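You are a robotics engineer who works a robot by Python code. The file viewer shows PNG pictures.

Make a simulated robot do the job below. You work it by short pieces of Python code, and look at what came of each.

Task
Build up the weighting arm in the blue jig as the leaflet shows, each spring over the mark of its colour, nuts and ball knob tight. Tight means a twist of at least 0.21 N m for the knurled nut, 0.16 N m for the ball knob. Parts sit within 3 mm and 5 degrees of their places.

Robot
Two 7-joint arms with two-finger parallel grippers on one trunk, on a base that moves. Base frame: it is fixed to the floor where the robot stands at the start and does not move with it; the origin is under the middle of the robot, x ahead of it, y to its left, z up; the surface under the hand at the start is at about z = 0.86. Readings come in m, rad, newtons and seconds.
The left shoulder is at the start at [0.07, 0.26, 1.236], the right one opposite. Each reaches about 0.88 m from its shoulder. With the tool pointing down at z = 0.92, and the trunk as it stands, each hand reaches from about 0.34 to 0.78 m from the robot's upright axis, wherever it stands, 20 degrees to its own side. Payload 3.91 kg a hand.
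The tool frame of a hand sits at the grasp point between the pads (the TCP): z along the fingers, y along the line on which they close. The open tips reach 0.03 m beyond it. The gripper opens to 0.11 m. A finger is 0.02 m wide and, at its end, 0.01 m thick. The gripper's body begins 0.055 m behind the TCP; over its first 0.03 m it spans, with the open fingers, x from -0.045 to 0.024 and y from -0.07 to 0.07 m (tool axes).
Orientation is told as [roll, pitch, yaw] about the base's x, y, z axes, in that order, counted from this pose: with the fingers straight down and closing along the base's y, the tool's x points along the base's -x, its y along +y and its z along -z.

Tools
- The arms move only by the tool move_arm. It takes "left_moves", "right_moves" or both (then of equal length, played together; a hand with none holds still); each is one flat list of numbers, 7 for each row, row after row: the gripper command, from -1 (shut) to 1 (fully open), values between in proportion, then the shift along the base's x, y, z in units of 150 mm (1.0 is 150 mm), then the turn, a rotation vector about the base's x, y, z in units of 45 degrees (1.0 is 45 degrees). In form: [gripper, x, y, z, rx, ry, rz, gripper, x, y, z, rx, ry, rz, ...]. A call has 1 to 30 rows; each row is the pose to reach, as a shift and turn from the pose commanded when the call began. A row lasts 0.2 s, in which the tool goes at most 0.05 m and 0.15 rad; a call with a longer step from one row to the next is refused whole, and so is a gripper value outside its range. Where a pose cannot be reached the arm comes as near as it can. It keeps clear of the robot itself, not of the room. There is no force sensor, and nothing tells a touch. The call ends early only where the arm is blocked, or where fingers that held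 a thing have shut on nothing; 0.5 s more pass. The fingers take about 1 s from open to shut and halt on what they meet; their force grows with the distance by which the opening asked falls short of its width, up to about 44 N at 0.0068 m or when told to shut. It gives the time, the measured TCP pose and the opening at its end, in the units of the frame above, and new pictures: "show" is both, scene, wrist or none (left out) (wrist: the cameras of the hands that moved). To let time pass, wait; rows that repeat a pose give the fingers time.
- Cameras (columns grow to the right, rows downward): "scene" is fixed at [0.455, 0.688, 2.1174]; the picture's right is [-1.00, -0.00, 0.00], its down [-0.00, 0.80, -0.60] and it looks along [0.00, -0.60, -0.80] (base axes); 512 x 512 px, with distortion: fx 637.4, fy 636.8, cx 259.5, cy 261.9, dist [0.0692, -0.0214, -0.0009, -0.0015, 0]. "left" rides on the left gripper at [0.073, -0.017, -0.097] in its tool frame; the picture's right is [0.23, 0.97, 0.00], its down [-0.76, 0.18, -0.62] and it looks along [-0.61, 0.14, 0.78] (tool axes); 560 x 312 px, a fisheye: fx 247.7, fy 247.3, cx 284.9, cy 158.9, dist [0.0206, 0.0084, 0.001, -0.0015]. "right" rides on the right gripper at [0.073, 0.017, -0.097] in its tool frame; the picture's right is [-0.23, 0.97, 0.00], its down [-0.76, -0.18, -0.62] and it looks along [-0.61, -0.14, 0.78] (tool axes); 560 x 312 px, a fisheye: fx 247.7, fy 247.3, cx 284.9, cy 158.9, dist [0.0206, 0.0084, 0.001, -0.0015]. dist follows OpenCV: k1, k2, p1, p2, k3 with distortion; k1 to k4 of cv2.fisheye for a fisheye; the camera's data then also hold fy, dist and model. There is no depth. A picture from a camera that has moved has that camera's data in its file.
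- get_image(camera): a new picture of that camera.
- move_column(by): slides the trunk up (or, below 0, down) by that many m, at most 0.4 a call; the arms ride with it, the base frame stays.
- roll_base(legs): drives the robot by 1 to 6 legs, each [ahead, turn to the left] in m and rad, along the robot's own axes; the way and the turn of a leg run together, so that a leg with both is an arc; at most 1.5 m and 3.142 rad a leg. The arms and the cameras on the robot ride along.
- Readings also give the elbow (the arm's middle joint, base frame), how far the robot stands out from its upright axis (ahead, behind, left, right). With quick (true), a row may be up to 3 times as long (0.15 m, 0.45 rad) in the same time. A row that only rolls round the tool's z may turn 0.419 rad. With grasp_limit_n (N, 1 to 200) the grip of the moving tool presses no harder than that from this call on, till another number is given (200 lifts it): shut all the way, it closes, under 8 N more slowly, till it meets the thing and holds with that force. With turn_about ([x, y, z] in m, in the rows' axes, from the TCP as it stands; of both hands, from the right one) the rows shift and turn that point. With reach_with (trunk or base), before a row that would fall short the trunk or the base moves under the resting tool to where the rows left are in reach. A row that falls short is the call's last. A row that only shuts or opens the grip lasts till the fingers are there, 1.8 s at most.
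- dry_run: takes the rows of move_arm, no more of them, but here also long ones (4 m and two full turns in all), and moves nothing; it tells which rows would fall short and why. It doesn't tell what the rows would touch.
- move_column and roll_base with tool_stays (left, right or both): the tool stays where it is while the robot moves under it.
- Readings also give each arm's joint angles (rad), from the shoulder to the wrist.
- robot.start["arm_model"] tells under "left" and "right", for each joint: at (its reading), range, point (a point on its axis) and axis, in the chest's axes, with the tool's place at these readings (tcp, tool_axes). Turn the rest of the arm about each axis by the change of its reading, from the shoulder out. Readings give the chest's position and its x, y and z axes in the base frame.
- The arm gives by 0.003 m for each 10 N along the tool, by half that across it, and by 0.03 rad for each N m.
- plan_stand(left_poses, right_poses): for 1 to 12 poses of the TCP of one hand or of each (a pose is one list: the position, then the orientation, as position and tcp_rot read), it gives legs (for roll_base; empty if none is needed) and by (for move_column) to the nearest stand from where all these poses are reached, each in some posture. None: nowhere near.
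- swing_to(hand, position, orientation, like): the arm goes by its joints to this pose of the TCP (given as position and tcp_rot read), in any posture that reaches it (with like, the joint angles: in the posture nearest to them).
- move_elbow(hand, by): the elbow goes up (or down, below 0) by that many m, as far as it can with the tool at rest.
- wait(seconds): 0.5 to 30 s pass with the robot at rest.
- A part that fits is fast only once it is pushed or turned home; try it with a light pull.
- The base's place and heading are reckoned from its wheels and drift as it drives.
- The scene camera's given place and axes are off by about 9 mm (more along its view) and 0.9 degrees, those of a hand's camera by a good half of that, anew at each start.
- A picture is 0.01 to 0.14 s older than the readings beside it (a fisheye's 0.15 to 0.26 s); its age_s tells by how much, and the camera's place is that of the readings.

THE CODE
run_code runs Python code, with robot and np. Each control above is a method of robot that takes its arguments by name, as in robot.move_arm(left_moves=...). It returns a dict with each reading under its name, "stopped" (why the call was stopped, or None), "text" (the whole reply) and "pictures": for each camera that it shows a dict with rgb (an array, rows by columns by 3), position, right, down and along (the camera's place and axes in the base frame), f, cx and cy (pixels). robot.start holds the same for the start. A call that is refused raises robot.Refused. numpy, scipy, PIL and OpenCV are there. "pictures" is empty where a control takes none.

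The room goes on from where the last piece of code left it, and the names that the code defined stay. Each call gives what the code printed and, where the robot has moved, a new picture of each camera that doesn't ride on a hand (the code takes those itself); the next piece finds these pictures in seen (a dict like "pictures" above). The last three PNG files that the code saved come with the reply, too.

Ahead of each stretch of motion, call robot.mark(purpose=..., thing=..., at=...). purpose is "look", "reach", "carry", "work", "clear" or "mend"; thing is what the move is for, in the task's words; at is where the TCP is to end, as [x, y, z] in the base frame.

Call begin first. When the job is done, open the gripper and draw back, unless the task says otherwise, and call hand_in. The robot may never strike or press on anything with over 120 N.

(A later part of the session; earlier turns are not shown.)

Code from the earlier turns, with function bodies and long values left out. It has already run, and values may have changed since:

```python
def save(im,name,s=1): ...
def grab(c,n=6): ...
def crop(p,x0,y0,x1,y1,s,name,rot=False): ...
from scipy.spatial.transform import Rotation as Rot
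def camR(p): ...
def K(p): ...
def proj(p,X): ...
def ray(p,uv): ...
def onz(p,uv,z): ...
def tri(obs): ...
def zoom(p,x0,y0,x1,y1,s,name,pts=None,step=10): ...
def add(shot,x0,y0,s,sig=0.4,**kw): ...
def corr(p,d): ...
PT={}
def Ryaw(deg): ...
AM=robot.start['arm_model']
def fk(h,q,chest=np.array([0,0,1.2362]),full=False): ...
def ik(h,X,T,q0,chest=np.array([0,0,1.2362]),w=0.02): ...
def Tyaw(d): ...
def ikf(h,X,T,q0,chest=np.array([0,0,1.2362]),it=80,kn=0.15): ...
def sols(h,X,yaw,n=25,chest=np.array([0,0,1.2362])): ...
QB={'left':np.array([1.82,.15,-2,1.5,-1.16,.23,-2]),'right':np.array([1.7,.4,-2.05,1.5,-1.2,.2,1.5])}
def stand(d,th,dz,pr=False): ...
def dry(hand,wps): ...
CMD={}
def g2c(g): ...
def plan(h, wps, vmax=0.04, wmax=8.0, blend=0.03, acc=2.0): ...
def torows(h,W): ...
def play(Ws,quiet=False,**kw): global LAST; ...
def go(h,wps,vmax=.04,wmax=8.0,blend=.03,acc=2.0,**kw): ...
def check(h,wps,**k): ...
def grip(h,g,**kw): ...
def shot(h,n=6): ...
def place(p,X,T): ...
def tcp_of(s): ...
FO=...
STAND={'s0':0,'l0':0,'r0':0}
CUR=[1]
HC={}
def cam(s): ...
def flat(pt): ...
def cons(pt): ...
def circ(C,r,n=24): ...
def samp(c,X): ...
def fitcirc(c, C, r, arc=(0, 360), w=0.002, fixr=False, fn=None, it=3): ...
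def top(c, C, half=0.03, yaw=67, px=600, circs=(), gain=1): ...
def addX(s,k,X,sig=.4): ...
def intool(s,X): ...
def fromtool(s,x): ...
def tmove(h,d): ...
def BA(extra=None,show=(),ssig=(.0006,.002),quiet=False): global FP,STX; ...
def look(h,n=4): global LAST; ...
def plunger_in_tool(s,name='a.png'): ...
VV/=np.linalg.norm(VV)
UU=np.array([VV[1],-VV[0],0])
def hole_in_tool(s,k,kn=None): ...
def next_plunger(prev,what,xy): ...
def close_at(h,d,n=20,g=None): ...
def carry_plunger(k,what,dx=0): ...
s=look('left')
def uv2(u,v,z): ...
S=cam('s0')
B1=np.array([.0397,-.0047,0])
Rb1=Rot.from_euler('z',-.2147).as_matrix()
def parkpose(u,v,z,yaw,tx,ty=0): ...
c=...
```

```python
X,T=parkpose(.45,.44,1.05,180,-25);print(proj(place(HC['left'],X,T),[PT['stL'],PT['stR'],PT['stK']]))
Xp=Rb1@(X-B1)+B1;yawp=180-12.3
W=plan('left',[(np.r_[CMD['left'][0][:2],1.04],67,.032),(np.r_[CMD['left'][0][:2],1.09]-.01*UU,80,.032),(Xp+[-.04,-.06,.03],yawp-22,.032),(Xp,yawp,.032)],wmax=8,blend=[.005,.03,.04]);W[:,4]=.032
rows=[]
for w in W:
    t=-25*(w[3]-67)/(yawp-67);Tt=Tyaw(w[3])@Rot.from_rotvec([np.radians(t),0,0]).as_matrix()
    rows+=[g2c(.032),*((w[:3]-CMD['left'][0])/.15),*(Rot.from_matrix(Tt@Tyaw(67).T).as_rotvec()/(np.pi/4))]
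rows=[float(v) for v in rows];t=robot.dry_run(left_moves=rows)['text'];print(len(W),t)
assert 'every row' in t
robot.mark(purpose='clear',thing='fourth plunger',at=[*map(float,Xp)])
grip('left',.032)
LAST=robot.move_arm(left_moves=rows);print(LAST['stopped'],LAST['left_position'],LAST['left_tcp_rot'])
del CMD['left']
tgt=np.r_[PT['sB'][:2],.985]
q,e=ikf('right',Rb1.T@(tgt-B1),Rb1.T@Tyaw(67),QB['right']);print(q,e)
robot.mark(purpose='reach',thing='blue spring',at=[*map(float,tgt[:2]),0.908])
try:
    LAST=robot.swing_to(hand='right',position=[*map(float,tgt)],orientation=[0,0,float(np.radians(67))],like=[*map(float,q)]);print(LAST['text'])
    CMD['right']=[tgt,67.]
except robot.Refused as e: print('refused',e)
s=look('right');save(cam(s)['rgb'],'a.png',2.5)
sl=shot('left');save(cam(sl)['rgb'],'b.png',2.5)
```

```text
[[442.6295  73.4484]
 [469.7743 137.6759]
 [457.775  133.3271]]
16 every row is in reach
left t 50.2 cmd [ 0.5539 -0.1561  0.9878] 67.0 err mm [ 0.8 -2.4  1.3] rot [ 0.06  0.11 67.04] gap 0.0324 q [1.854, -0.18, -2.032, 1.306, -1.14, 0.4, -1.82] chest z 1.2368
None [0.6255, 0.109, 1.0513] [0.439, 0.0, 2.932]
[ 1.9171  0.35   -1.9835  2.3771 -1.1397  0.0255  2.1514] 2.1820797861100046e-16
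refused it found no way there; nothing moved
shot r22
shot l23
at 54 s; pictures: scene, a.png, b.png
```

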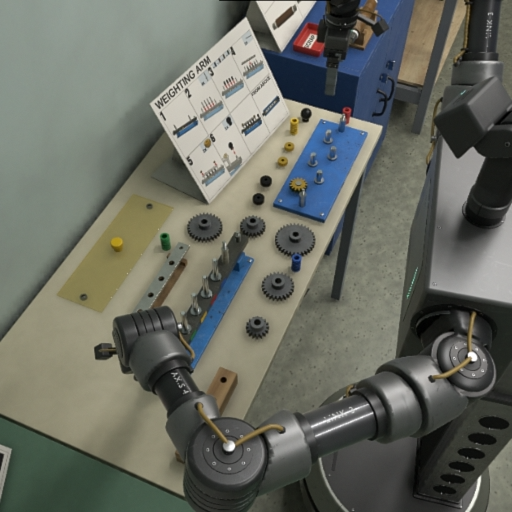

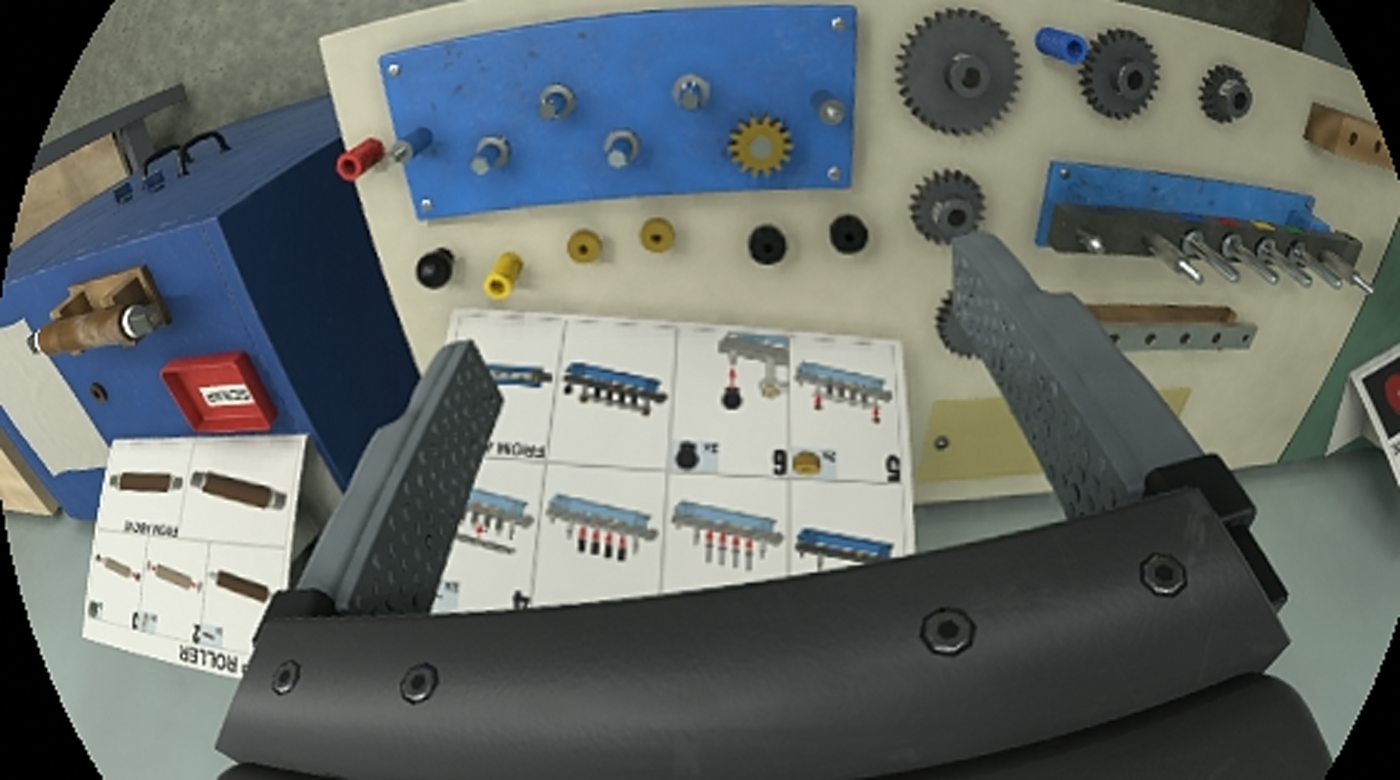

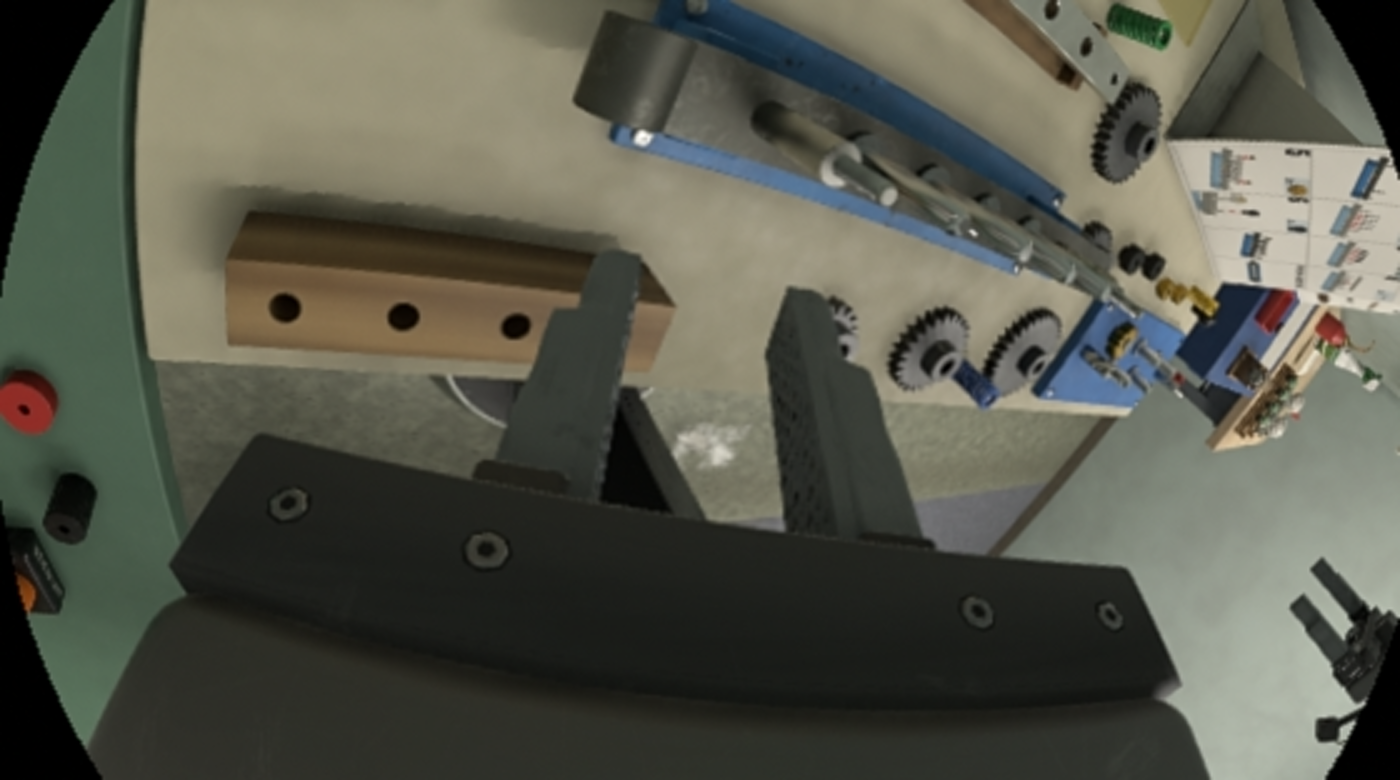

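```python
q0=np.array(LAST['right_joint angles'])
def swingdev(q0,q1):
    Xs=np.array([fk('right',q0+(q1-q0)*t)[0] for t in np.linspace(0,1,21)]);d=Xs[-1]-Xs[0];t=np.clip((Xs-Xs[0])@d/(d@d),0,1)
    return round(np.linalg.norm(Xs-Xs[0]-np.outer(t,d),axis=1).max(),3),round(Xs[:,2].min(),3),np.round(Xs[10],2)
print(swingdev(q0,q))
def to1(X): return Rb1@(np.array(X)-B1)+B1   # where a stand-2 target lies for a dry run at stand 1
def dry2(wps,st2=True):
    rows=[]
    for x,y,z,yaw in wps:
        X=to1([x,y,z]) if st2 else np.array([x,y,z]);rows+=[0,*((X-CMD['right'][0])/.15),0,0,(yaw-(12.3 if st2 else 0)-CMD['right'][1])/45]
    print(robot.dry_run(right_moves=[float(v) for v in rows])['text'])
def at(k,z,yaw=67): return (*PT[k][:2],z,yaw)
for st2 in[True,False]:
    print('stand2' if st2 else 'stand1')
    dry2([at('sR',1.0),at('sR',.91),at('sR',1.02),at('hR',1.06),at('hR',.98),at('hR',1.05),at('sB',1.0),at('sB',.91)],st2)
    dry2([at('sY',1.0),at('sY',.91),at('sY',1.02),at('hY',1.06),at('hY',.98)],st2)
    dry2([at('sG',1.0),at('sG',.91),at('sG',1.02),at('hG',1.06),at('hG',.98)],st2)
for k in['sB','sG','sY','sR']:
  for z in[1.0,1.08]:
    for R_ in[Rb1,np.eye(3)]:
        q,e=ikf('right',R_.T@(np.r_[PT[k][:2],z]-B1),R_.T@Tyaw(67),QB['right']);print(k,z,np.round(q,2),round(e,3),swingdev(q0,q))
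```

```text
(np.float64(0.133), np.float64(0.984), array([ 0.37, -0.33,  1.02]))
stand2
right hand would fall short: row 4, 5, 6, 7, 8 (row 4: joint 1, 2 at its end (1 is at the shoulder); short by 0.133 m and 0.0 rad; another posture of the arm reaches the last pose; with reach_with the robot looks for a place from which the rows are in reach)
right hand would fall short: row 4, 5 (row 4: joint 1, 2 at its end (1 is at the shoulder); short by 0.185 m and 0.0 rad; another posture of the arm reaches the last pose; with reach_with the robot looks for a place from which the rows are in reach)
right hand would fall short: row 1, 2, 3, 4, 5 (row 1: joint 1, 2 at its end (1 is at the shoulder); short by 0.089 m and 0.244 rad; another posture of the arm reaches the last pose; with reach_with the robot looks for a place from which the rows are in reach)
stand1
right hand would fall short: row 4, 5, 6, 7, 8 (row 4: joint 1, 2 at its end (1 is at the shoulder); short by 0.247 m and 0.0 rad; another posture of the arm reaches the last pose; with reach_with the robot looks for a place from which the rows are in reach)
right hand would fall short: row 4, 5 (row 4: joint 1, 2 at its end (1 is at the shoulder); short by 0.313 m and 0.0 rad; another posture of the arm reaches the last pose; with reach_with the robot looks for a place from which the rows are in reach)
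right hand would fall short: row 1, 2, 3, 4, 5 (row 1: joint 2, 5 at its end (1 is at the shoulder); short by 0.229 m and 0.628 rad; no clear posture reaches the last pose from here; it does with the base 0.1 m ahead and 0.0 to the left; it does with the tool turned by [0.244, 0.105, 0.0] rad about the base axes; with reach_with the robot looks for a place from which the rows are in reach)
sB 1.0 [ 1.96  0.36 -1.97  2.39 -1.14  0.07  2.16] 0.0 (np.float64(0.13), np.float64(0.999), array([ 0.37, -0.33,  1.03]))
sB 1.0 [ 2.01  0.56 -2.05  2.51 -1.14 -0.    2.36] 0.043 (np.float64(0.127), np.float64(0.998), array([ 0.35, -0.36,  1.03]))
sB 1.08 [ 2.16  0.4  -1.88  2.39 -1.13  0.32  2.16] 0.0 (np.float64(0.115), np.float64(1.078), array([ 0.37, -0.33,  1.09]))
sB 1.08 [ 2.24  0.62 -1.93  2.51 -1.14  0.31  2.36] 0.046 (np.float64(0.112), np.float64(1.084), array([ 0.35, -0.35,  1.09]))
sG 1.0 [ 1.77 -0.11 -2.45  0.62 -1.12  0.84  1.02] 0.0 (np.float64(0.249), np.float64(0.855), array([ 0.46, -0.4 ,  0.91]))
sG 1.0 [ 1.82  0.37 -2.12  1.1  -1.27  0.41  1.13] 0.0 (np.float64(0.195), np.float64(0.924), array([ 0.44, -0.47,  0.99]))
sG 1.08 [ 1.92 -0.14 -2.57  0.66 -1.09  1.03  1.07] 0.01 (np.float64(0.248), np.float64(0.905), array([ 0.47, -0.38,  0.94]))
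sG 1.08 [ 1.99  0.33 -2.22  1.09 -1.3   0.58  1.11] 0.0 (np.float64(0.196), np.float64(0.969), array([ 0.44, -0.46,  1.01]))
sY 1.0 [ 1.96  1.17 -2.11  1.27 -1.45  0.2   0.26] 0.0 (np.float64(0.124), np.float64(0.964), array([ 0.34, -0.62,  1.06]))
sY 1.0 [ 1.66  1.56 -1.5   1.34 -1.47 -0.03  0.18] 0.103 (np.float64(0.112), np.float64(1.017), array([ 0.32, -0.68,  1.17]))
sY 1.08 [ 2.3   1.07 -2.44  1.27 -1.47  0.37  0.26] 0.006 (np.float64(0.126), np.float64(0.993), array([ 0.34, -0.59,  1.05]))
sY 1.08 [ 2.82  1.44 -2.48  1.26 -1.47  0.02  0.16] 0.195 (np.float64(0.115), np.float64(1.065), array([ 0.32, -0.68,  1.12]))
sR 1.0 [ 1.81  1.55 -1.66  1.36 -1.47 -0.02 -0.  ] 0.099 (np.float64(0.116), np.float64(1.015), array([ 0.31, -0.68,  1.16]))
sR 1.0 [ 0.38  2.06 -1.14  1.58 -0.86  0.44  0.21] 0.0 (np.float64(0.068), np.float64(1.0), array([ 0.33, -0.62,  1.16]))
sR 1.08 [ 2.88  1.4  -2.57  1.32 -1.47  0.1  -0.01] 0.168 (np.float64(0.117), np.float64(1.067), array([ 0.32, -0.66,  1.12]))
sR 1.08 [ 0.3   2.21 -1.03  1.58 -0.9   0.6   0.2 ] 0.0 (np.float64(0.059), np.float64(1.08), array([ 0.32, -0.61,  1.18]))
at 54 s; pictures: scene
```

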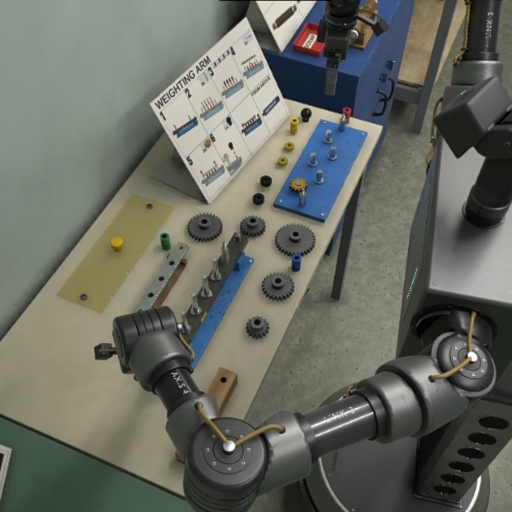

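```python
def dry3(wps,th=0,dz=0,b=B1):
    rows=[];Rb=Rot.from_euler('z',th).as_matrix()
    for x,y,z,yaw in wps:
        X=Rb1@Rb.T@(np.array([x,y,z-dz])-b)+B1;rows+=[0,*((X-CMD['right'][0])/.15),0,0,(yaw-12.3-np.degrees(th)-CMD['right'][1])/45]
    print(th,dz,robot.dry_run(right_moves=[float(v) for v in rows])['text'][:200])
for th in[0,-.2147]:
  for dz in[.1,.14,.18]:
    dry3([at('sR',.99),at('sR',.91),at('sR',1.0),at('hR',1.05),at('hR',.98),at('hR',1.05),at('sY',1.0),at('sY',.91),at('sY',1.0),at('hY',1.05),at('sB',1.0),at('sB',.91),at('hB',1.05)],th,dz)
    dry3([at('sR',.91),at('hR',1.05),at('sG',1.0),at('sG',.91),at('hG',1.05),at('hG',.98),(.695,-.157,.9,67),(.695,-.157,1.04,67),at('stL',1.06),at('stL',1.0),at('nA',1.0),at('nA',.89),at('ball',.89),at('ball',1.0)],th,dz)
```

```text
0 0.1 every row is in reach
0 0.1 every row is in reach
0 0.14 every row is in reach
0 0.14 every row is in reach
0 0.18 every row is in reach
0 0.18 right hand would fall short: row 7 (row 7: joint 3 at its end (1 is at the shoulder); short by 0.018 m and 0.0 rad; another posture of the arm reaches the last pose; with reach_with the robot looks fo
-0.2147 0.1 right hand would fall short: row 4, 5, 6, 7, 8, 9, 10, 11, 12, 13 (row 4: joint 1, 2 at its end (1 is at the shoulder); short by 0.305 m and 0.0 rad; another posture of the arm reaches the last pose; 
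-0.2147 0.1 right hand would fall short: row 2, 3, 4, 5, 6, 7, 8, 9, 10, 11, 12, 13, 14 (row 2: joint 1, 2 at its end (1 is at the shoulder); short by 0.359 m and 0.0 rad; another posture of the arm reaches the l
-0.2147 0.14 right hand would fall short: row 2, 4, 5, 6, 7, 8, 9, 10, 11, 12, 13 (row 2: joint 1 at its end (1 is at the shoulder); short by 0.04 m and 0.0 rad; another posture of the arm reaches the last pose; w
-0.2147 0.14 right hand would fall short: row 1, 2, 3, 4, 5, 6, 7, 8, 9, 10, 11, 12, 13, 14 (row 1: joint 1 at its end (1 is at the shoulder); short by 0.039 m and 0.105 rad; another posture of the arm reaches the
-0.2147 0.18 right hand would fall short: row 2, 3, 4, 5, 6, 7, 8, 9, 10, 11, 12, 13 (row 2: joint 1 at its end (1 is at the shoulder); short by 0.08 m and 0.0 rad; another posture of the arm reaches the last pose
-0.2147 0.18 right hand would fall short: row 1, 2, 3, 4, 5, 6, 7, 8, 9, 10, 11, 12, 13, 14 (row 1: joint 1 at its end (1 is at the shoulder); short by 0.08 m and 0.192 rad; another posture of the arm reaches the
at 54 s; pictures: scene
```

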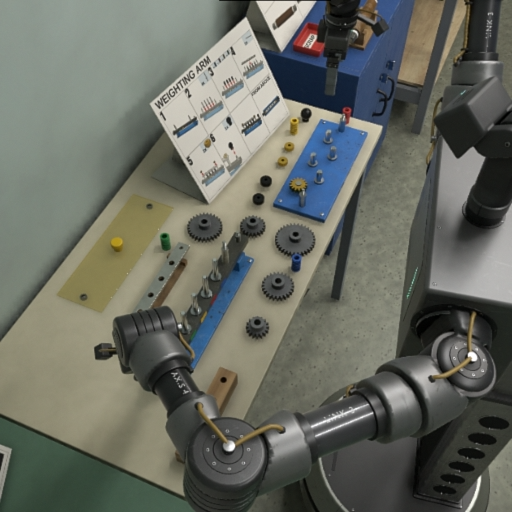

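```python
robot.mark(purpose='reach',thing='red spring',at=[*map(float,PT['sR'][:2]),0.908])
r=robot.roll_base(legs=[[0,0.217]]);print(r['stopped'],r['robot x, y, heading'],r['right_position'],r['right_tcp_rot'],r['chest position'])
CUR[0]=2
r=robot.move_column(by=0.12,tool_stays='left');LAST=r;print(r['text'])
th=np.arctan2(r['chest axes'][0][1],r['chest axes'][0][0]);Xc=Rot.from_euler('z',th).apply(AM['right']['tcp'])+r['chest position'];print(th,Xc)
CMD['right']=[(Xc+np.array(r['right_position']))/2,float(np.degrees(th))]
def dryR(wps):
    rows=[]
    for x,y,z,yaw in wps: rows+=[0,*((np.array([x,y,z])-CMD['right'][0])/.15),0,0,(yaw-CMD['right'][1])/45]
    t=robot.dry_run(right_moves=[float(v) for v in rows])['text'];print(t);return 'every row' in t
dryR([at('sR',.99),at('sR',.91),at('sR',1.0),at('hR',1.05),at('hR',.98),at('hR',1.05),at('sY',1.0),at('sY',.91),at('sY',1.0),at('hY',1.05),at('sB',1.0),at('sB',.91),at('hB',1.05)])
sl=shot('left');save(cam(sl)['rgb'],'b.png',2.5)
s=shot('right');save(cam(s)['rgb'],'a.png',2.5)
print(tri([(cam('s0'),(240+618/6-.5,90+150/6-.5)),(cam('r0'),(80+168/6-.5,130/6-.5)),(cam('r1'),(125+196/6-.5,372/6-.5))]))
```

```text
None [0.0399, -0.0065, -0.003] [0.3947, -0.4354, 1.25] [0.001, 0.0, -0.001] [0.0398, -0.0048, 1.2354]
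time_s: 58.2
left_position: [0.5889, 0.2301, 1.0499]
left_tcp_rot: [0.438, 0.002, 3.141]
left_finger_gap: 0.0324
left_joint angles: [1.606, 0.744, -1.864, 1.656, -0.944, 0.265, -0.611]
left_elbow: [0.4071, 0.4881, 1.3524]
right_position: [0.3958, -0.4337, 1.3709]
right_tcp_rot: [-0.001, 0.0, -0.003]
right_finger_gap: 0.1101
right_joint angles: [-0.037, 2.417, 0.326, 2.107, -1.227, 0.824, 2.423]
right_elbow: [0.148, -0.5104, 1.6445]
trunk travel left (down, up): [-0.865, 0.075]
robot x, y, heading: [0.0399, -0.0065, -0.003]
stands out: [0.648, 0.284, 0.572, 0.586]
chest position: [0.0401, -0.0046, 1.3549]
chest axes: [[1.0, -0.0023, -0.0003], [0.0023, 1.0, 0.0001], [0.0003, -0.0001, 1.0]]
-0.002299995944346206 [ 0.3948 -0.433   1.3704]
every row is in reach
shot l24
shot r25
(array([ 0.2288, -0.7132,  0.9317]), [array([0.6, 0. ]), array([0.6, 0.1]), array([-0.1,  0.8])])
at 58 s; pictures: scene, b.png, a.png
```

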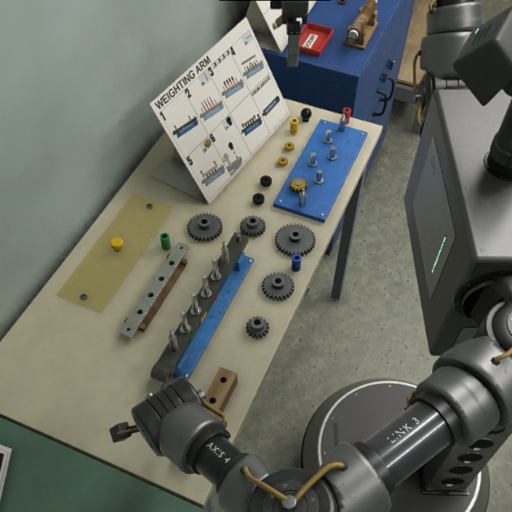

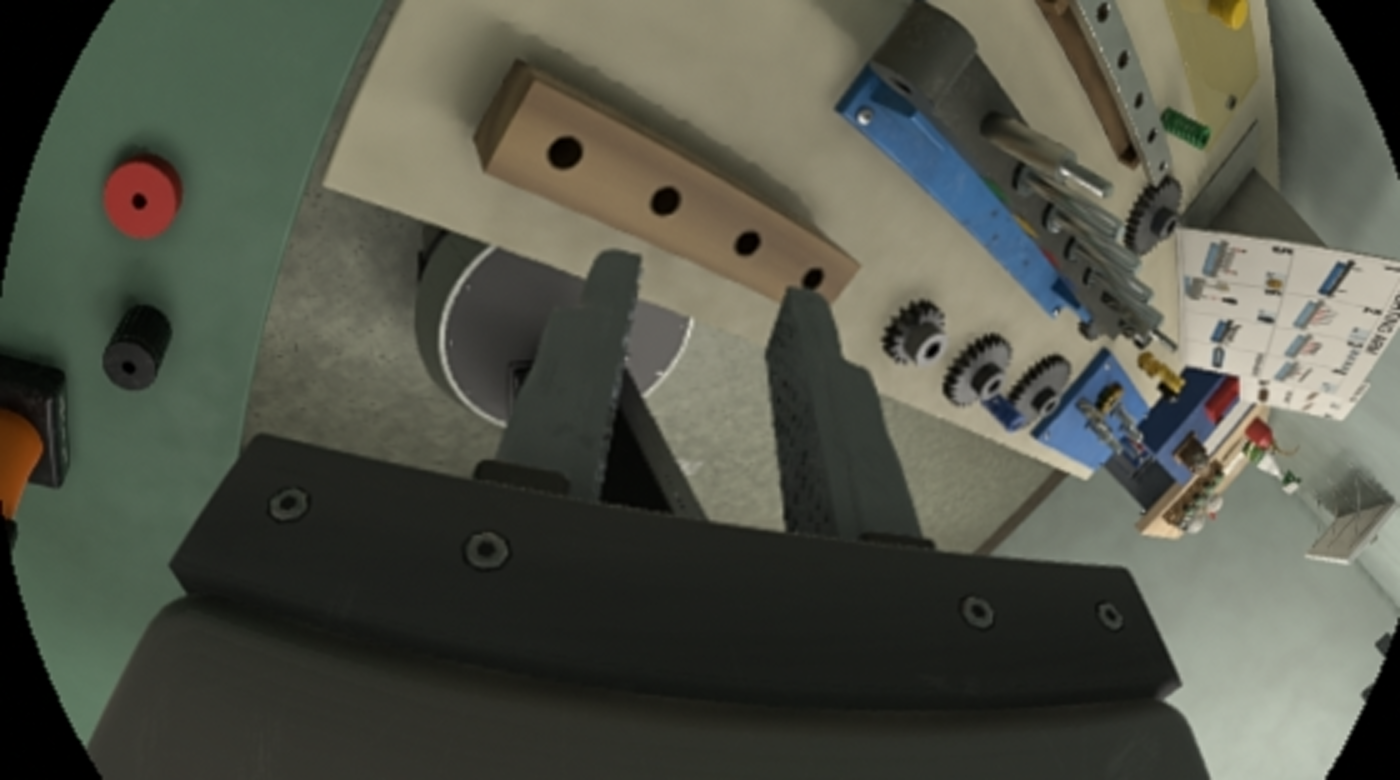

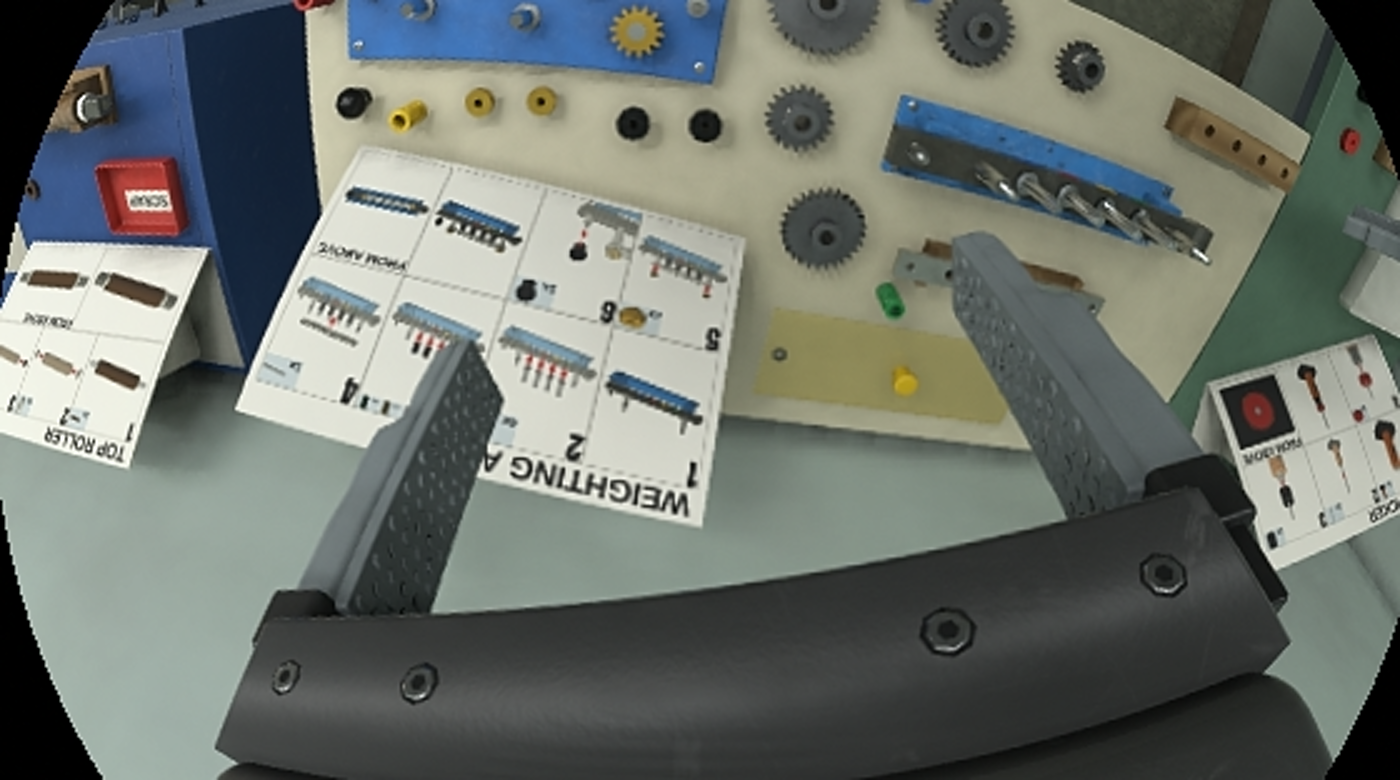

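```python
STAND.update(r22=1,l23=1,l24=2,r25=2)
wps=[(np.r_[PT['sR'][:2],1.04],67,.05),(np.r_[PT['sR'][:2],.965],67,.05)]
if check('right',wps,vmax=.045,blend=.05):
    go('right',wps,vmax=.045,blend=.05)
    s=look('right');c=cam(s);save(c['rgb'],'b.png',2.5)
    zoom(c,140,20,380,220,6,'a.png',proj(c,np.r_[circ(PT['sR'],.011),circ(PT['sR']-[0,0,.042],.011),[PT['psF']]]))
```

```text
15 every row is in reach
right t 61.8 cmd [ 0.2122 -0.7687  0.965 ] 67.0 err mm [ 0.6  0.9 -0.3] rot [ 0.17  0.   66.75] gap 0.0499 q [0.379, 1.773, -1.358, 1.442, -0.62, 0.295, 0.248] chest z 1.3546
shot r26
at 62 s; pictures: scene, b.png, a.png
```

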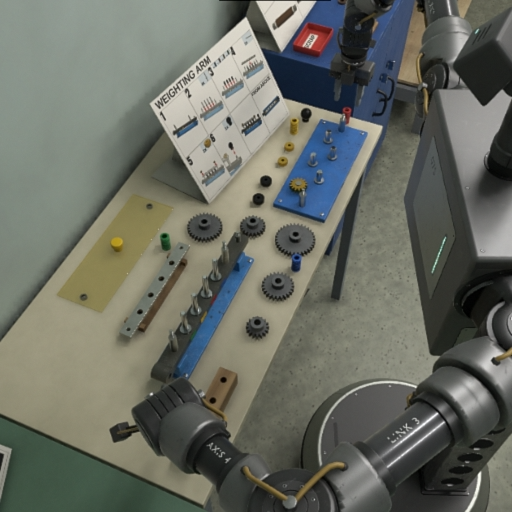

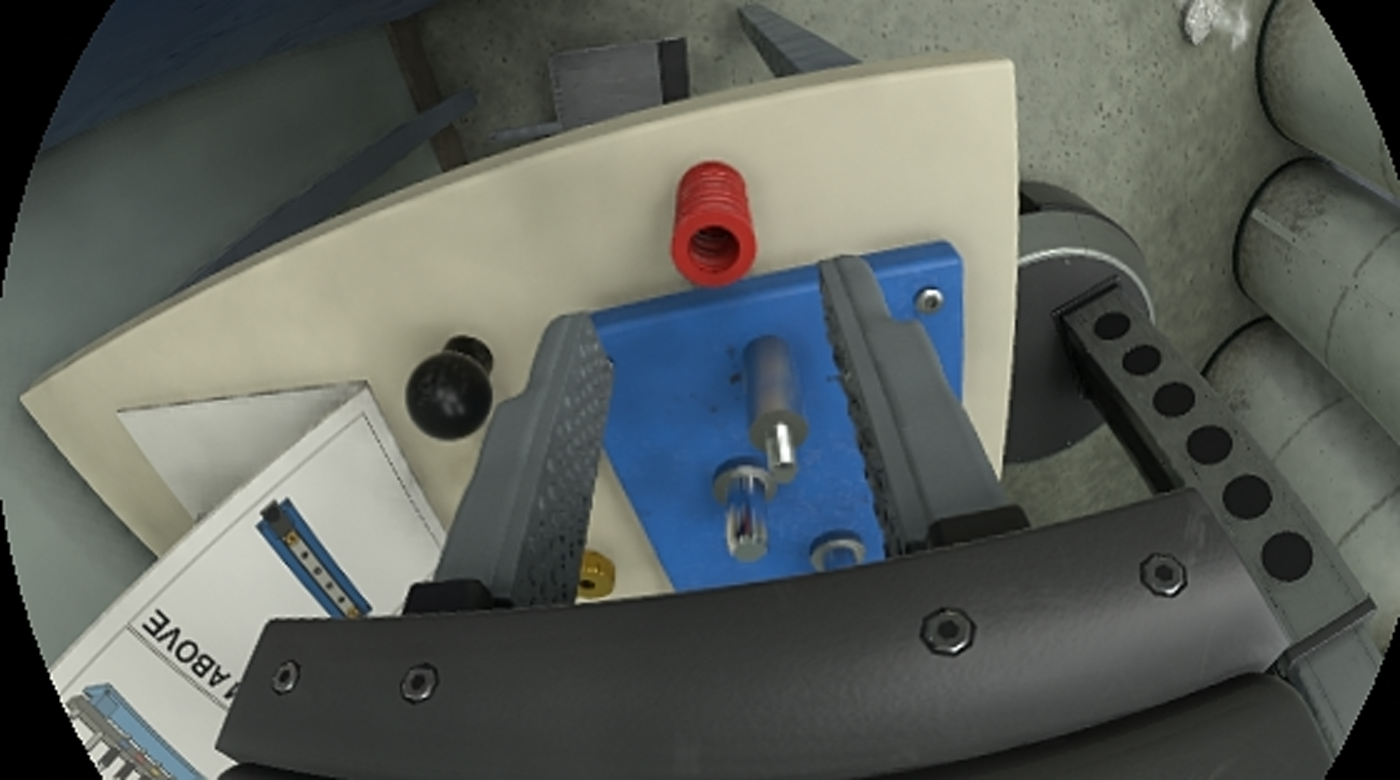

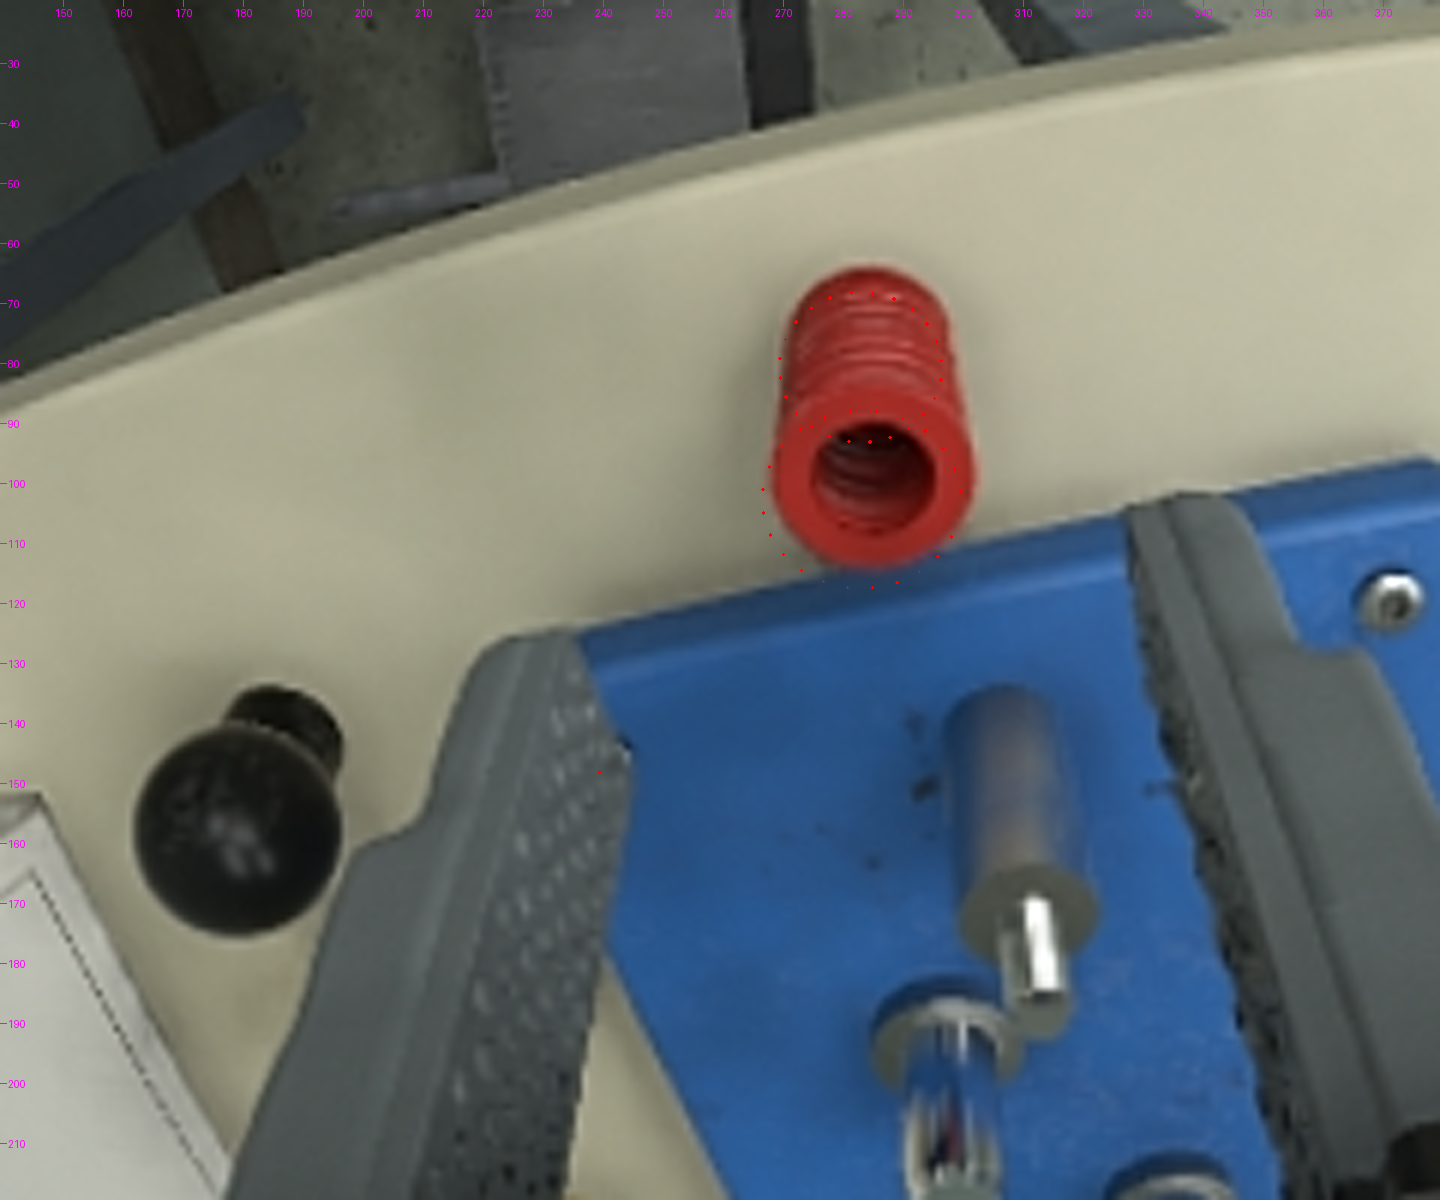

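```python
s='r26';c=cam(s)
C,r,E=fitcirc(c,onz(c,(285,99),PT['sR'][2]),.007,fn=lambda I:I[...,0]);print(C,r);addX(s,'sR',C,.3)
add(s,140,20,6,sig=.3,ball=(238,833),ps3=(1391,603));add(s,0,0,2.5,sig=.6,nA=(588,583))
add('s0',240,90,6,ps3=(736,260));add('r1',125,0,6,ps3=(197,162));add('r0',80,0,6,ball=(239,426))
FO['right']+=[(.0499,1,-1,(140+577/6-.5,20+630/6-.5)),(.0499,-1,-1,(140+634/6-.5,20+783/6-.5)),(.0499,1,1,(140+1123/6-.5,20+507/6-.5))]
c2=cam('r25')
for k,r0 in[('g3',.008),('gS',.008),('gM',.008),('g4',.008),('nA',.0042),('nB',.0042),('sY',.0068),('b0',.0045)]:
    C,r,E=fitcirc(c2,PT[k],r0,w=.004,fn=lambda I:I[...,0]);print(k,C-PT[k],round(r,4))
zoom(c2,120,0,450,140,4,'b.png')
BA(cons,['sR','sY','sB','sG','hR','hG','ball','nA'],quiet=True)
c=cam(s);print(intool(s,PT['sR']))
red=lambda I:I[...,1]-I[...,0]
C,r,E=fitcirc(c,PT['sR'],.011,arc=(90,270),fn=red);print(C,r)
for z in[.858,.862,.866]:
    C2,r2,E=fitcirc(c,np.r_[C[:2],z],r,arc=(-60,60),fn=red,fixr=True);print(z,C2-C)
```

```text
[ 0.2097 -0.7701  0.9037] 0.006933018454355882
g3 [ 0.0003 -0.0032  0.    ] 0.0082
gS [ 0.0003 -0.003   0.    ] 0.0079
gM [-0.0006 -0.0033  0.    ] 0.0079
g4 [ 0.0001 -0.0042  0.    ] 0.0077
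nA [-0.0013 -0.0032  0.    ] 0.0038
nB [-0.0017 -0.003   0.    ] 0.0037
sY [-0.0013 -0.0042  0.    ] 0.0064
b0 [ 0.0008 -0.0026  0.    ] 0.0037
cost 45.2 394 FP [-0.0003  0.0008 -0.0002] stand [-0.0001  0.0016  0.0033 -0.0002 -0.0002 -0.0024]
left [0.0015 0.0022 0.0019 0.0067 0.0002 0.0001] [0.0003 0.0005 0.0009 0.0018 0.0019 0.0017]
right [-0.0002 -0.004   0.008  -0.0043  0.0061  0.0059] [0.0004 0.0006 0.0009 0.0026 0.0023 0.002 ]
l21 [ 0.1  0.   0.   0.  -0.   0. ] 
r26 [ 0.   0.   0.1  0.3  0.2 -0.1] 
sR [ 0.21   -0.7699  0.9034] [0.7 0.8 1.2]
sY [ 0.3615 -0.7227  0.9034] [1.  1.2 1.2]
sB [ 0.367  -0.2358  0.9034] [1.4 1.5 1.2]
sG [ 0.6868 -0.297   0.9034] [1.4 2.  1.2]
hR [ 0.5728 -0.1127  0.9256] [1.5 1.8 1.1]
hG [ 0.6117 -0.0205  0.9256] [1.8 1.9 1.1]
ball [ 0.3261 -0.7759  0.8843] [1.1 0.8 1.4]
nA [ 0.3764 -0.6522  0.8751] [1.  1.1 1.4]
[0.0027 0.0017 0.0617]
[ 0.2098 -0.77    0.9034] 0.011153652355796273
0.858 [ 0.0003  0.0003 -0.0454]
0.862 [-0.0003 -0.0007 -0.0414]
0.866 [-0.001  -0.0016 -0.0374]
at 62 s; pictures: b.png
```

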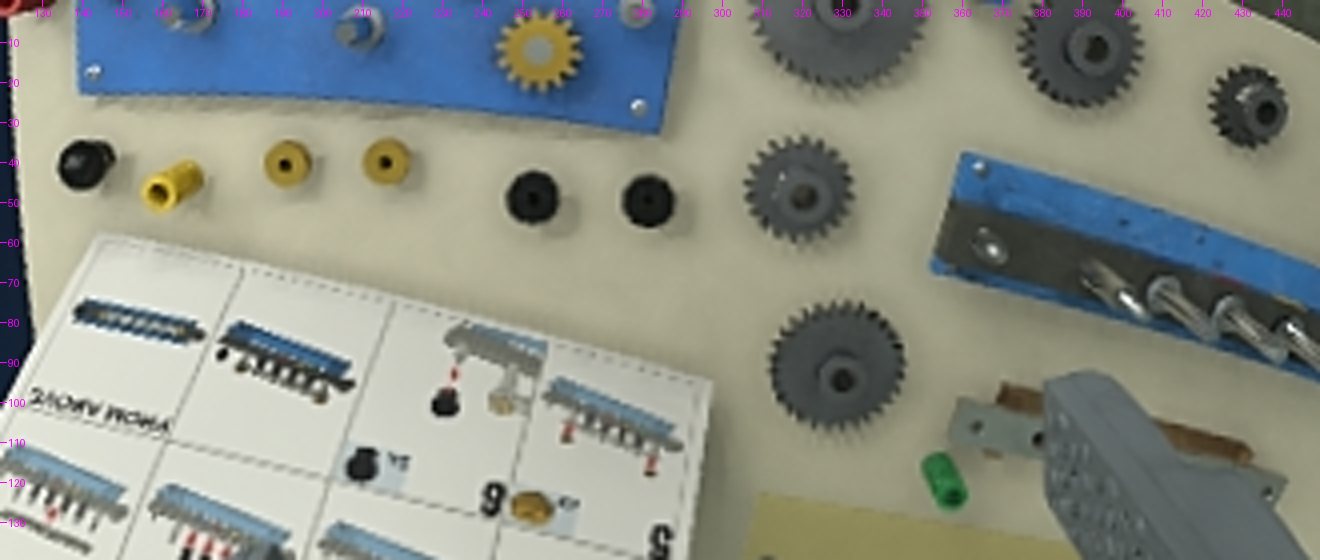

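```python
c2=cam('r25')
for k,r0 in[('g3',.008),('gS',.008),('gM',.008),('g4',.008),('nA',.0042),('nB',.0042),('b0',.0045)]:
    C,r,E=fitcirc(c2,PT[k],r0,w=.004,fn=lambda I:I[...,0]);addX('r25',k,C,.3)
d=intool('r26',PT['sR']);xy=tmove('right',[d[0],d[1],0])[:2]
go('right',[(np.r_[xy,.945],67,.044),(np.r_[xy,.910],67,.036)],vmax=.025,blend=.01)
s=look('right');c=cam(s)
C,r,E=fitcirc(c,PT['sR'],.007,fn=lambda I:I[...,0],w=.003);addX(s,'sR',C,.3);d=intool(s,C);print(d,r)
zoom(c,200,60,380,200,4,'b.png',proj(c,circ(C,r)))
assert np.abs(d[:2]).max()<.004
if np.abs(d[:2]).max()>.0008: close_at('right',[d[0],d[1],0],15)
else: grip('right',0,grasp_limit_n=15)
BA(cons,['sR','hR'],quiet=True)
def carry_spring(k,what,via=(),zl=1.0):
    xy=PT[k][:2]
    wps=[(np.r_[CMD['right'][0][:2],zl],),*via,(np.r_[xy,1.09],67),(np.r_[xy,1.07],67)]
    assert check('right',wps,vmax=.045,blend=.05)
    robot.mark(purpose='carry',thing=what,at=[*map(float,xy),0.98])
    go('right',wps,vmax=.045,blend=.05)
    s=look('right');c=cam(s)
    zoom(c,200,0,380,190,6,'a.png',proj(c,np.concatenate([circ(np.r_[PT[j][:2],.992],.004) for j in['hB','hR','hY','hG']])));save(c['rgb'],'c.png',2);return s
s=carry_spring('hR','red spring onto the plunger at the red mark',[(np.array([.40,-.55,1.05]),),(np.array([.50,-.30,1.09]),)])
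```

```text
right t 63.7 cmd [ 0.2096 -0.7706  0.91  ] 67.0 err mm [ 0.9 -0.1  1.8] rot [ 0.23  0.   66.75] gap 0.0371 q [0.349, 1.66, -1.417, 1.332, -0.529, 0.293, 0.251] chest z 1.3546
shot r27
[-0.0006 -0.0007  0.0072] 0.0067973071988012305
right t 65.8 cmd [ 0.2096 -0.7706  0.91  ] 67.0 err mm [-0.5 -0.   1. ] rot [ 0.23  0.   66.75] gap 0.022 q [0.347, 1.658, -1.417, 1.33, -0.529, 0.293, 0.251] chest z 1.3546
cost 47.3 410 FP [-0.0003  0.0008 -0.0002] stand [-0.0001  0.0016  0.0031  0.0001 -0.0007 -0.0028]
left [ 0.0015  0.0022  0.0018  0.0065  0.0001 -0.    ] [0.0003 0.0005 0.0009 0.0018 0.0019 0.0016]
right [-0.0003 -0.0039  0.008  -0.0038  0.0064  0.0061] [0.0003 0.0005 0.0009 0.0022 0.002  0.0017]
r26 [ 0.1 -0.3  0.  -0.  -0.1 -0.3] 
r27 [-0.2  0.2  0.   0.   0.   0. ] 
sR [ 0.21   -0.7704  0.9036] [0.6 0.6 1.1]
hR [ 0.5731 -0.1135  0.9257] [1.2 1.3 1.1]
22 every row is in reach
right t 71.8 cmd [ 0.5731 -0.1135  1.07  ] 67.0 err mm [-0.7 -0.7  0.5] rot [ 0.23  0.   66.75] gap 0.022 q [1.742, 0.22, -1.944, 1.62, -1.227, 0.155, 1.798] chest z 1.3557
shot r28
at 72 s; pictures: scene, b.png, a.png, c.png
```

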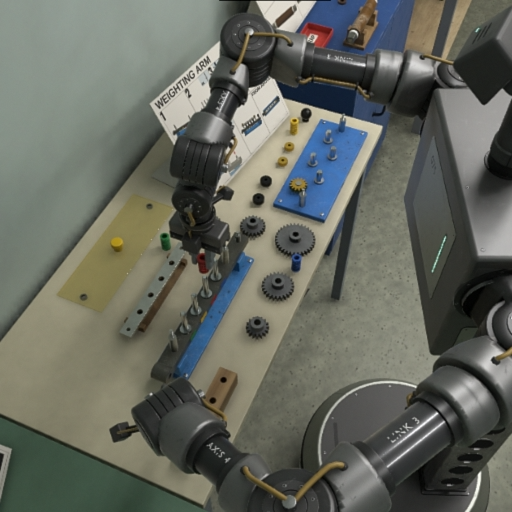

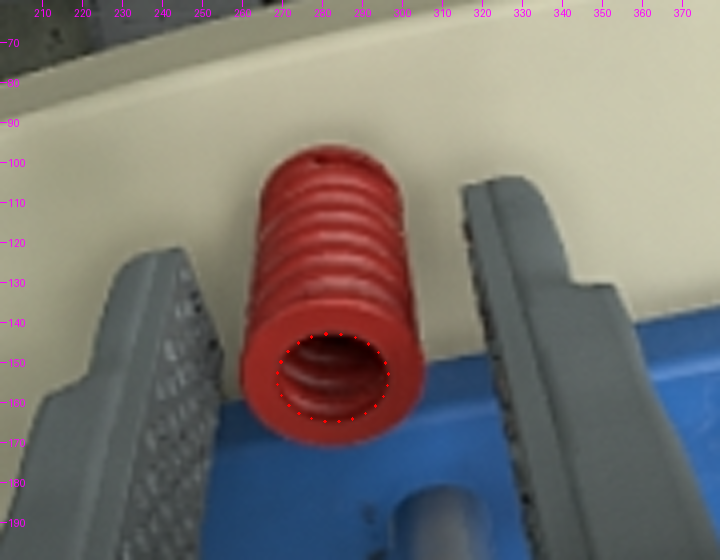

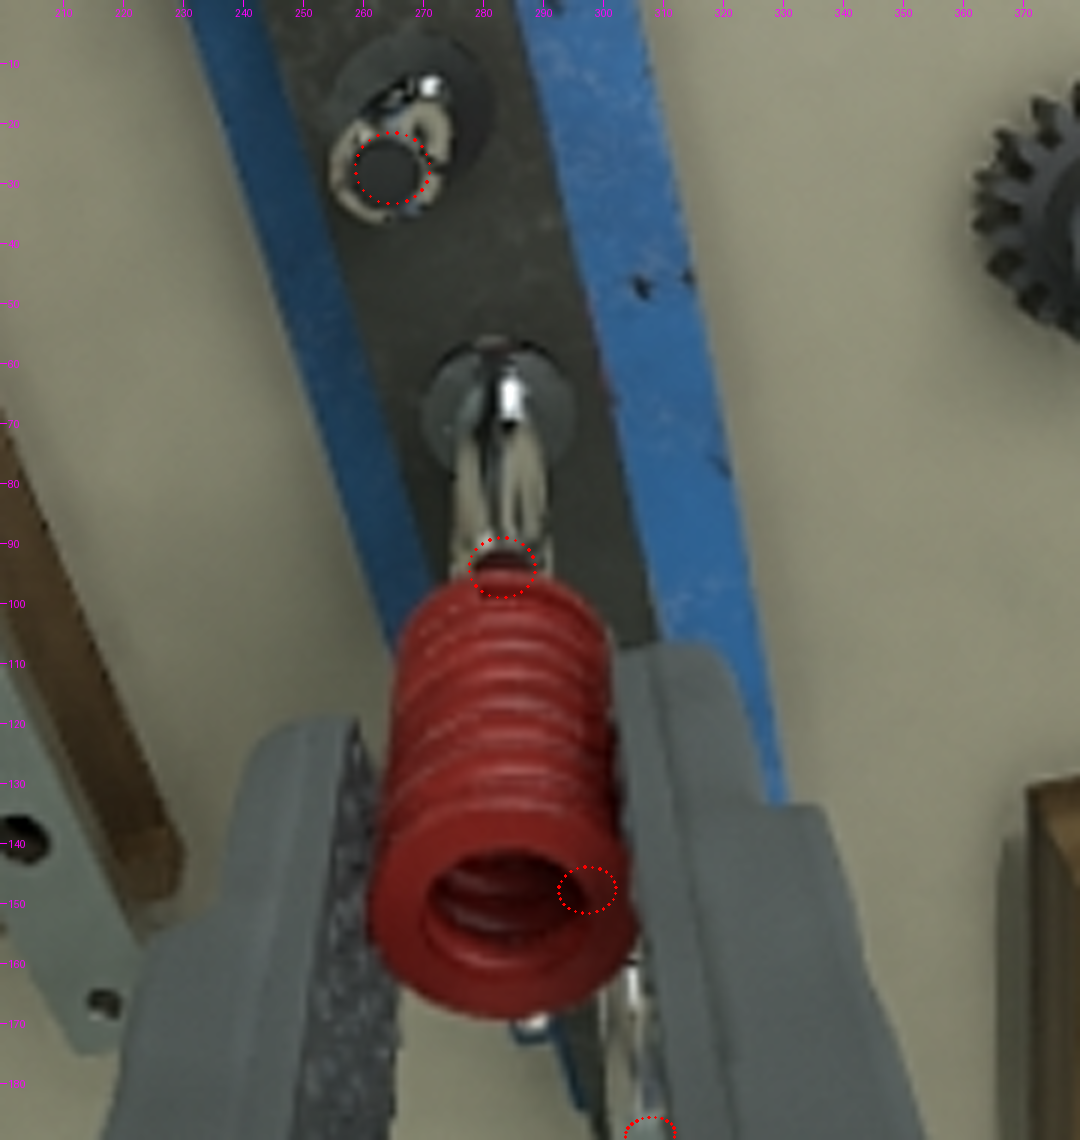

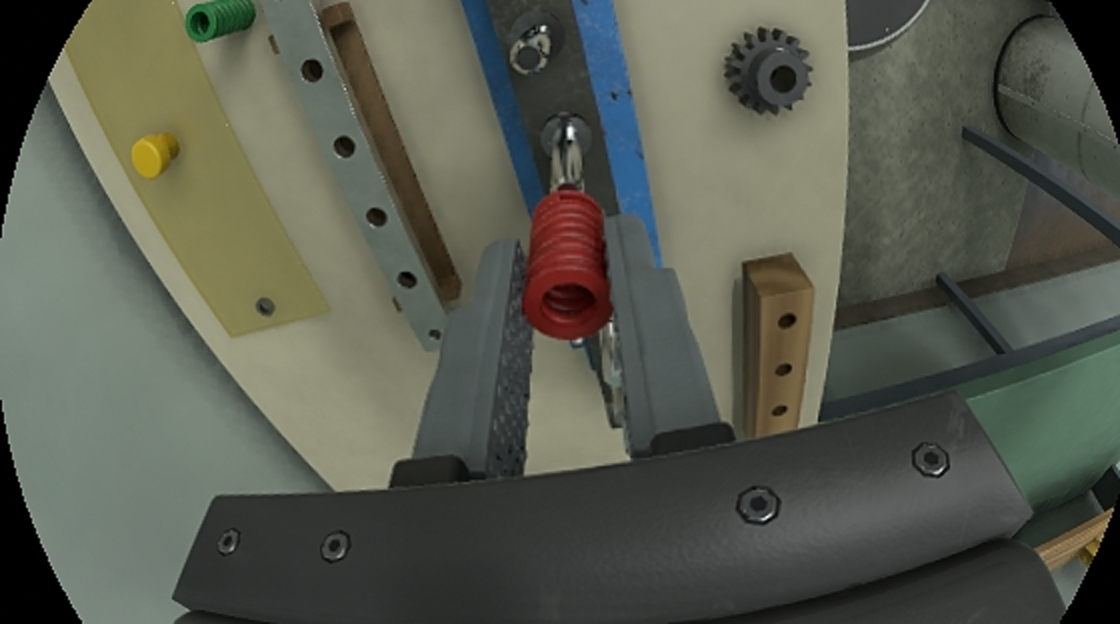

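```python
dark=lambda I:I.sum(-1)
def anchor(s,keys=('b0','b1','b2','b3','b4','gS','g3','gM','g4','gB'),skip=()):
    c=cam(s);out=[]
    for k in keys:
        u,v=proj(c,PT[k])[0]
        if k in skip or not(30<u<530 and 12<v<200) or (v>95 and 212-(v-95)*.2<u<350+(v-95)*.3): continue
        r0={'b0':.0045,'b5':.0045}.get(k,.0068 if k[0] in'bs' else .008)
        C,r,E=fitcirc(c,PT[k],r0,w=.003,fn=dark)
        ok=abs(r-r0)<.0006
        if ok: addX(s,k,C,.3)
        out.append(f'{k} {np.round((C-PT[k])[:2]*1000,1)} r{r*1000:.1f} {ok}')
    print('; '.join(out))
def spring_in_tool(s,fn,zt=.007):
    c=cam(s);ims=[]
    C,r,E=fitcirc(c,fromtool(s,[0,0,zt]),.0068,fn=dark,w=.002);print('top',intool(s,C),r);ims.append(top(c,C,.016,px=400,circs=[circ(C,r)],gain=1.5))
    C,r,E=fitcirc(c,fromtool(s,[0,0,zt+.044]),.0111,arc=(-55,70),fn=fn,w=.003,fixr=True);print('bottom',intool(s,C));ims.append(top(c,C,.016,px=400,circs=[circ(C,r)],gain=1.5))
    return intool(s,C),ims
def spring_align(s,k,fn):
    b,ims=spring_in_tool(s,fn);c=cam(s)
    X=np.r_[PT[k][:2],.991];ims.append(top(c,X,.016,px=400,circs=[circ(X,.004),circ(X-[0,0,.002],.006)],gain=1.5))
    X2=PT[k]+[0,0,.0015];ims.append(top(c,X2,.016,px=400,circs=[circ(X2,.0122)],gain=1.5))
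    save(np.hstack(ims),'a.png');d=intool(s,X)-b;print('plunger',intool(s,X),'delta',d);return d
anchor(s,('b1','b2','b3','b4','gS','sG'));BA(cons,['hR','sG'],quiet=True)
d=spring_align(s,'hR',red)
```

```text
b1 [1.1 0.1] r6.9 True; b2 [1.2 0.1] r6.9 True; b3 [1.3 0.1] r6.8 True; gS [0.8 0.3] r8.1 True
cost 47.8 418 FP [-0.0003  0.0008 -0.0001] stand [-0.0002  0.0016  0.003   0.0008 -0.0004 -0.0032]
left [ 0.0015  0.0022  0.0017  0.0064 -0.      0.0001] [0.0003 0.0005 0.0009 0.0018 0.0019 0.0016]
right [-0.0003 -0.0039  0.008  -0.0038  0.0064  0.0065] [0.0003 0.0005 0.0009 0.0021 0.0019 0.0014]
r27 [-0.1  0.2  0.1  0.   0.   0. ] 
r28 [-0.2 -0.1 -0.2 -0.2  0.7  0. ] 
hR [ 0.5737 -0.1134  0.9258] [0.8 0.8 1.1]
sG [ 0.6875 -0.2979  0.9035] [1.  1.  1.1]
top [0.0004 0.0001 0.007 ] 0.00683478707556347
bottom [0.0005 0.0002 0.051 ]
plunger [-0.0007 -0.0008  0.079 ] delta [-0.0012 -0.001   0.028 ]
at 72 s; pictures: a.png
```

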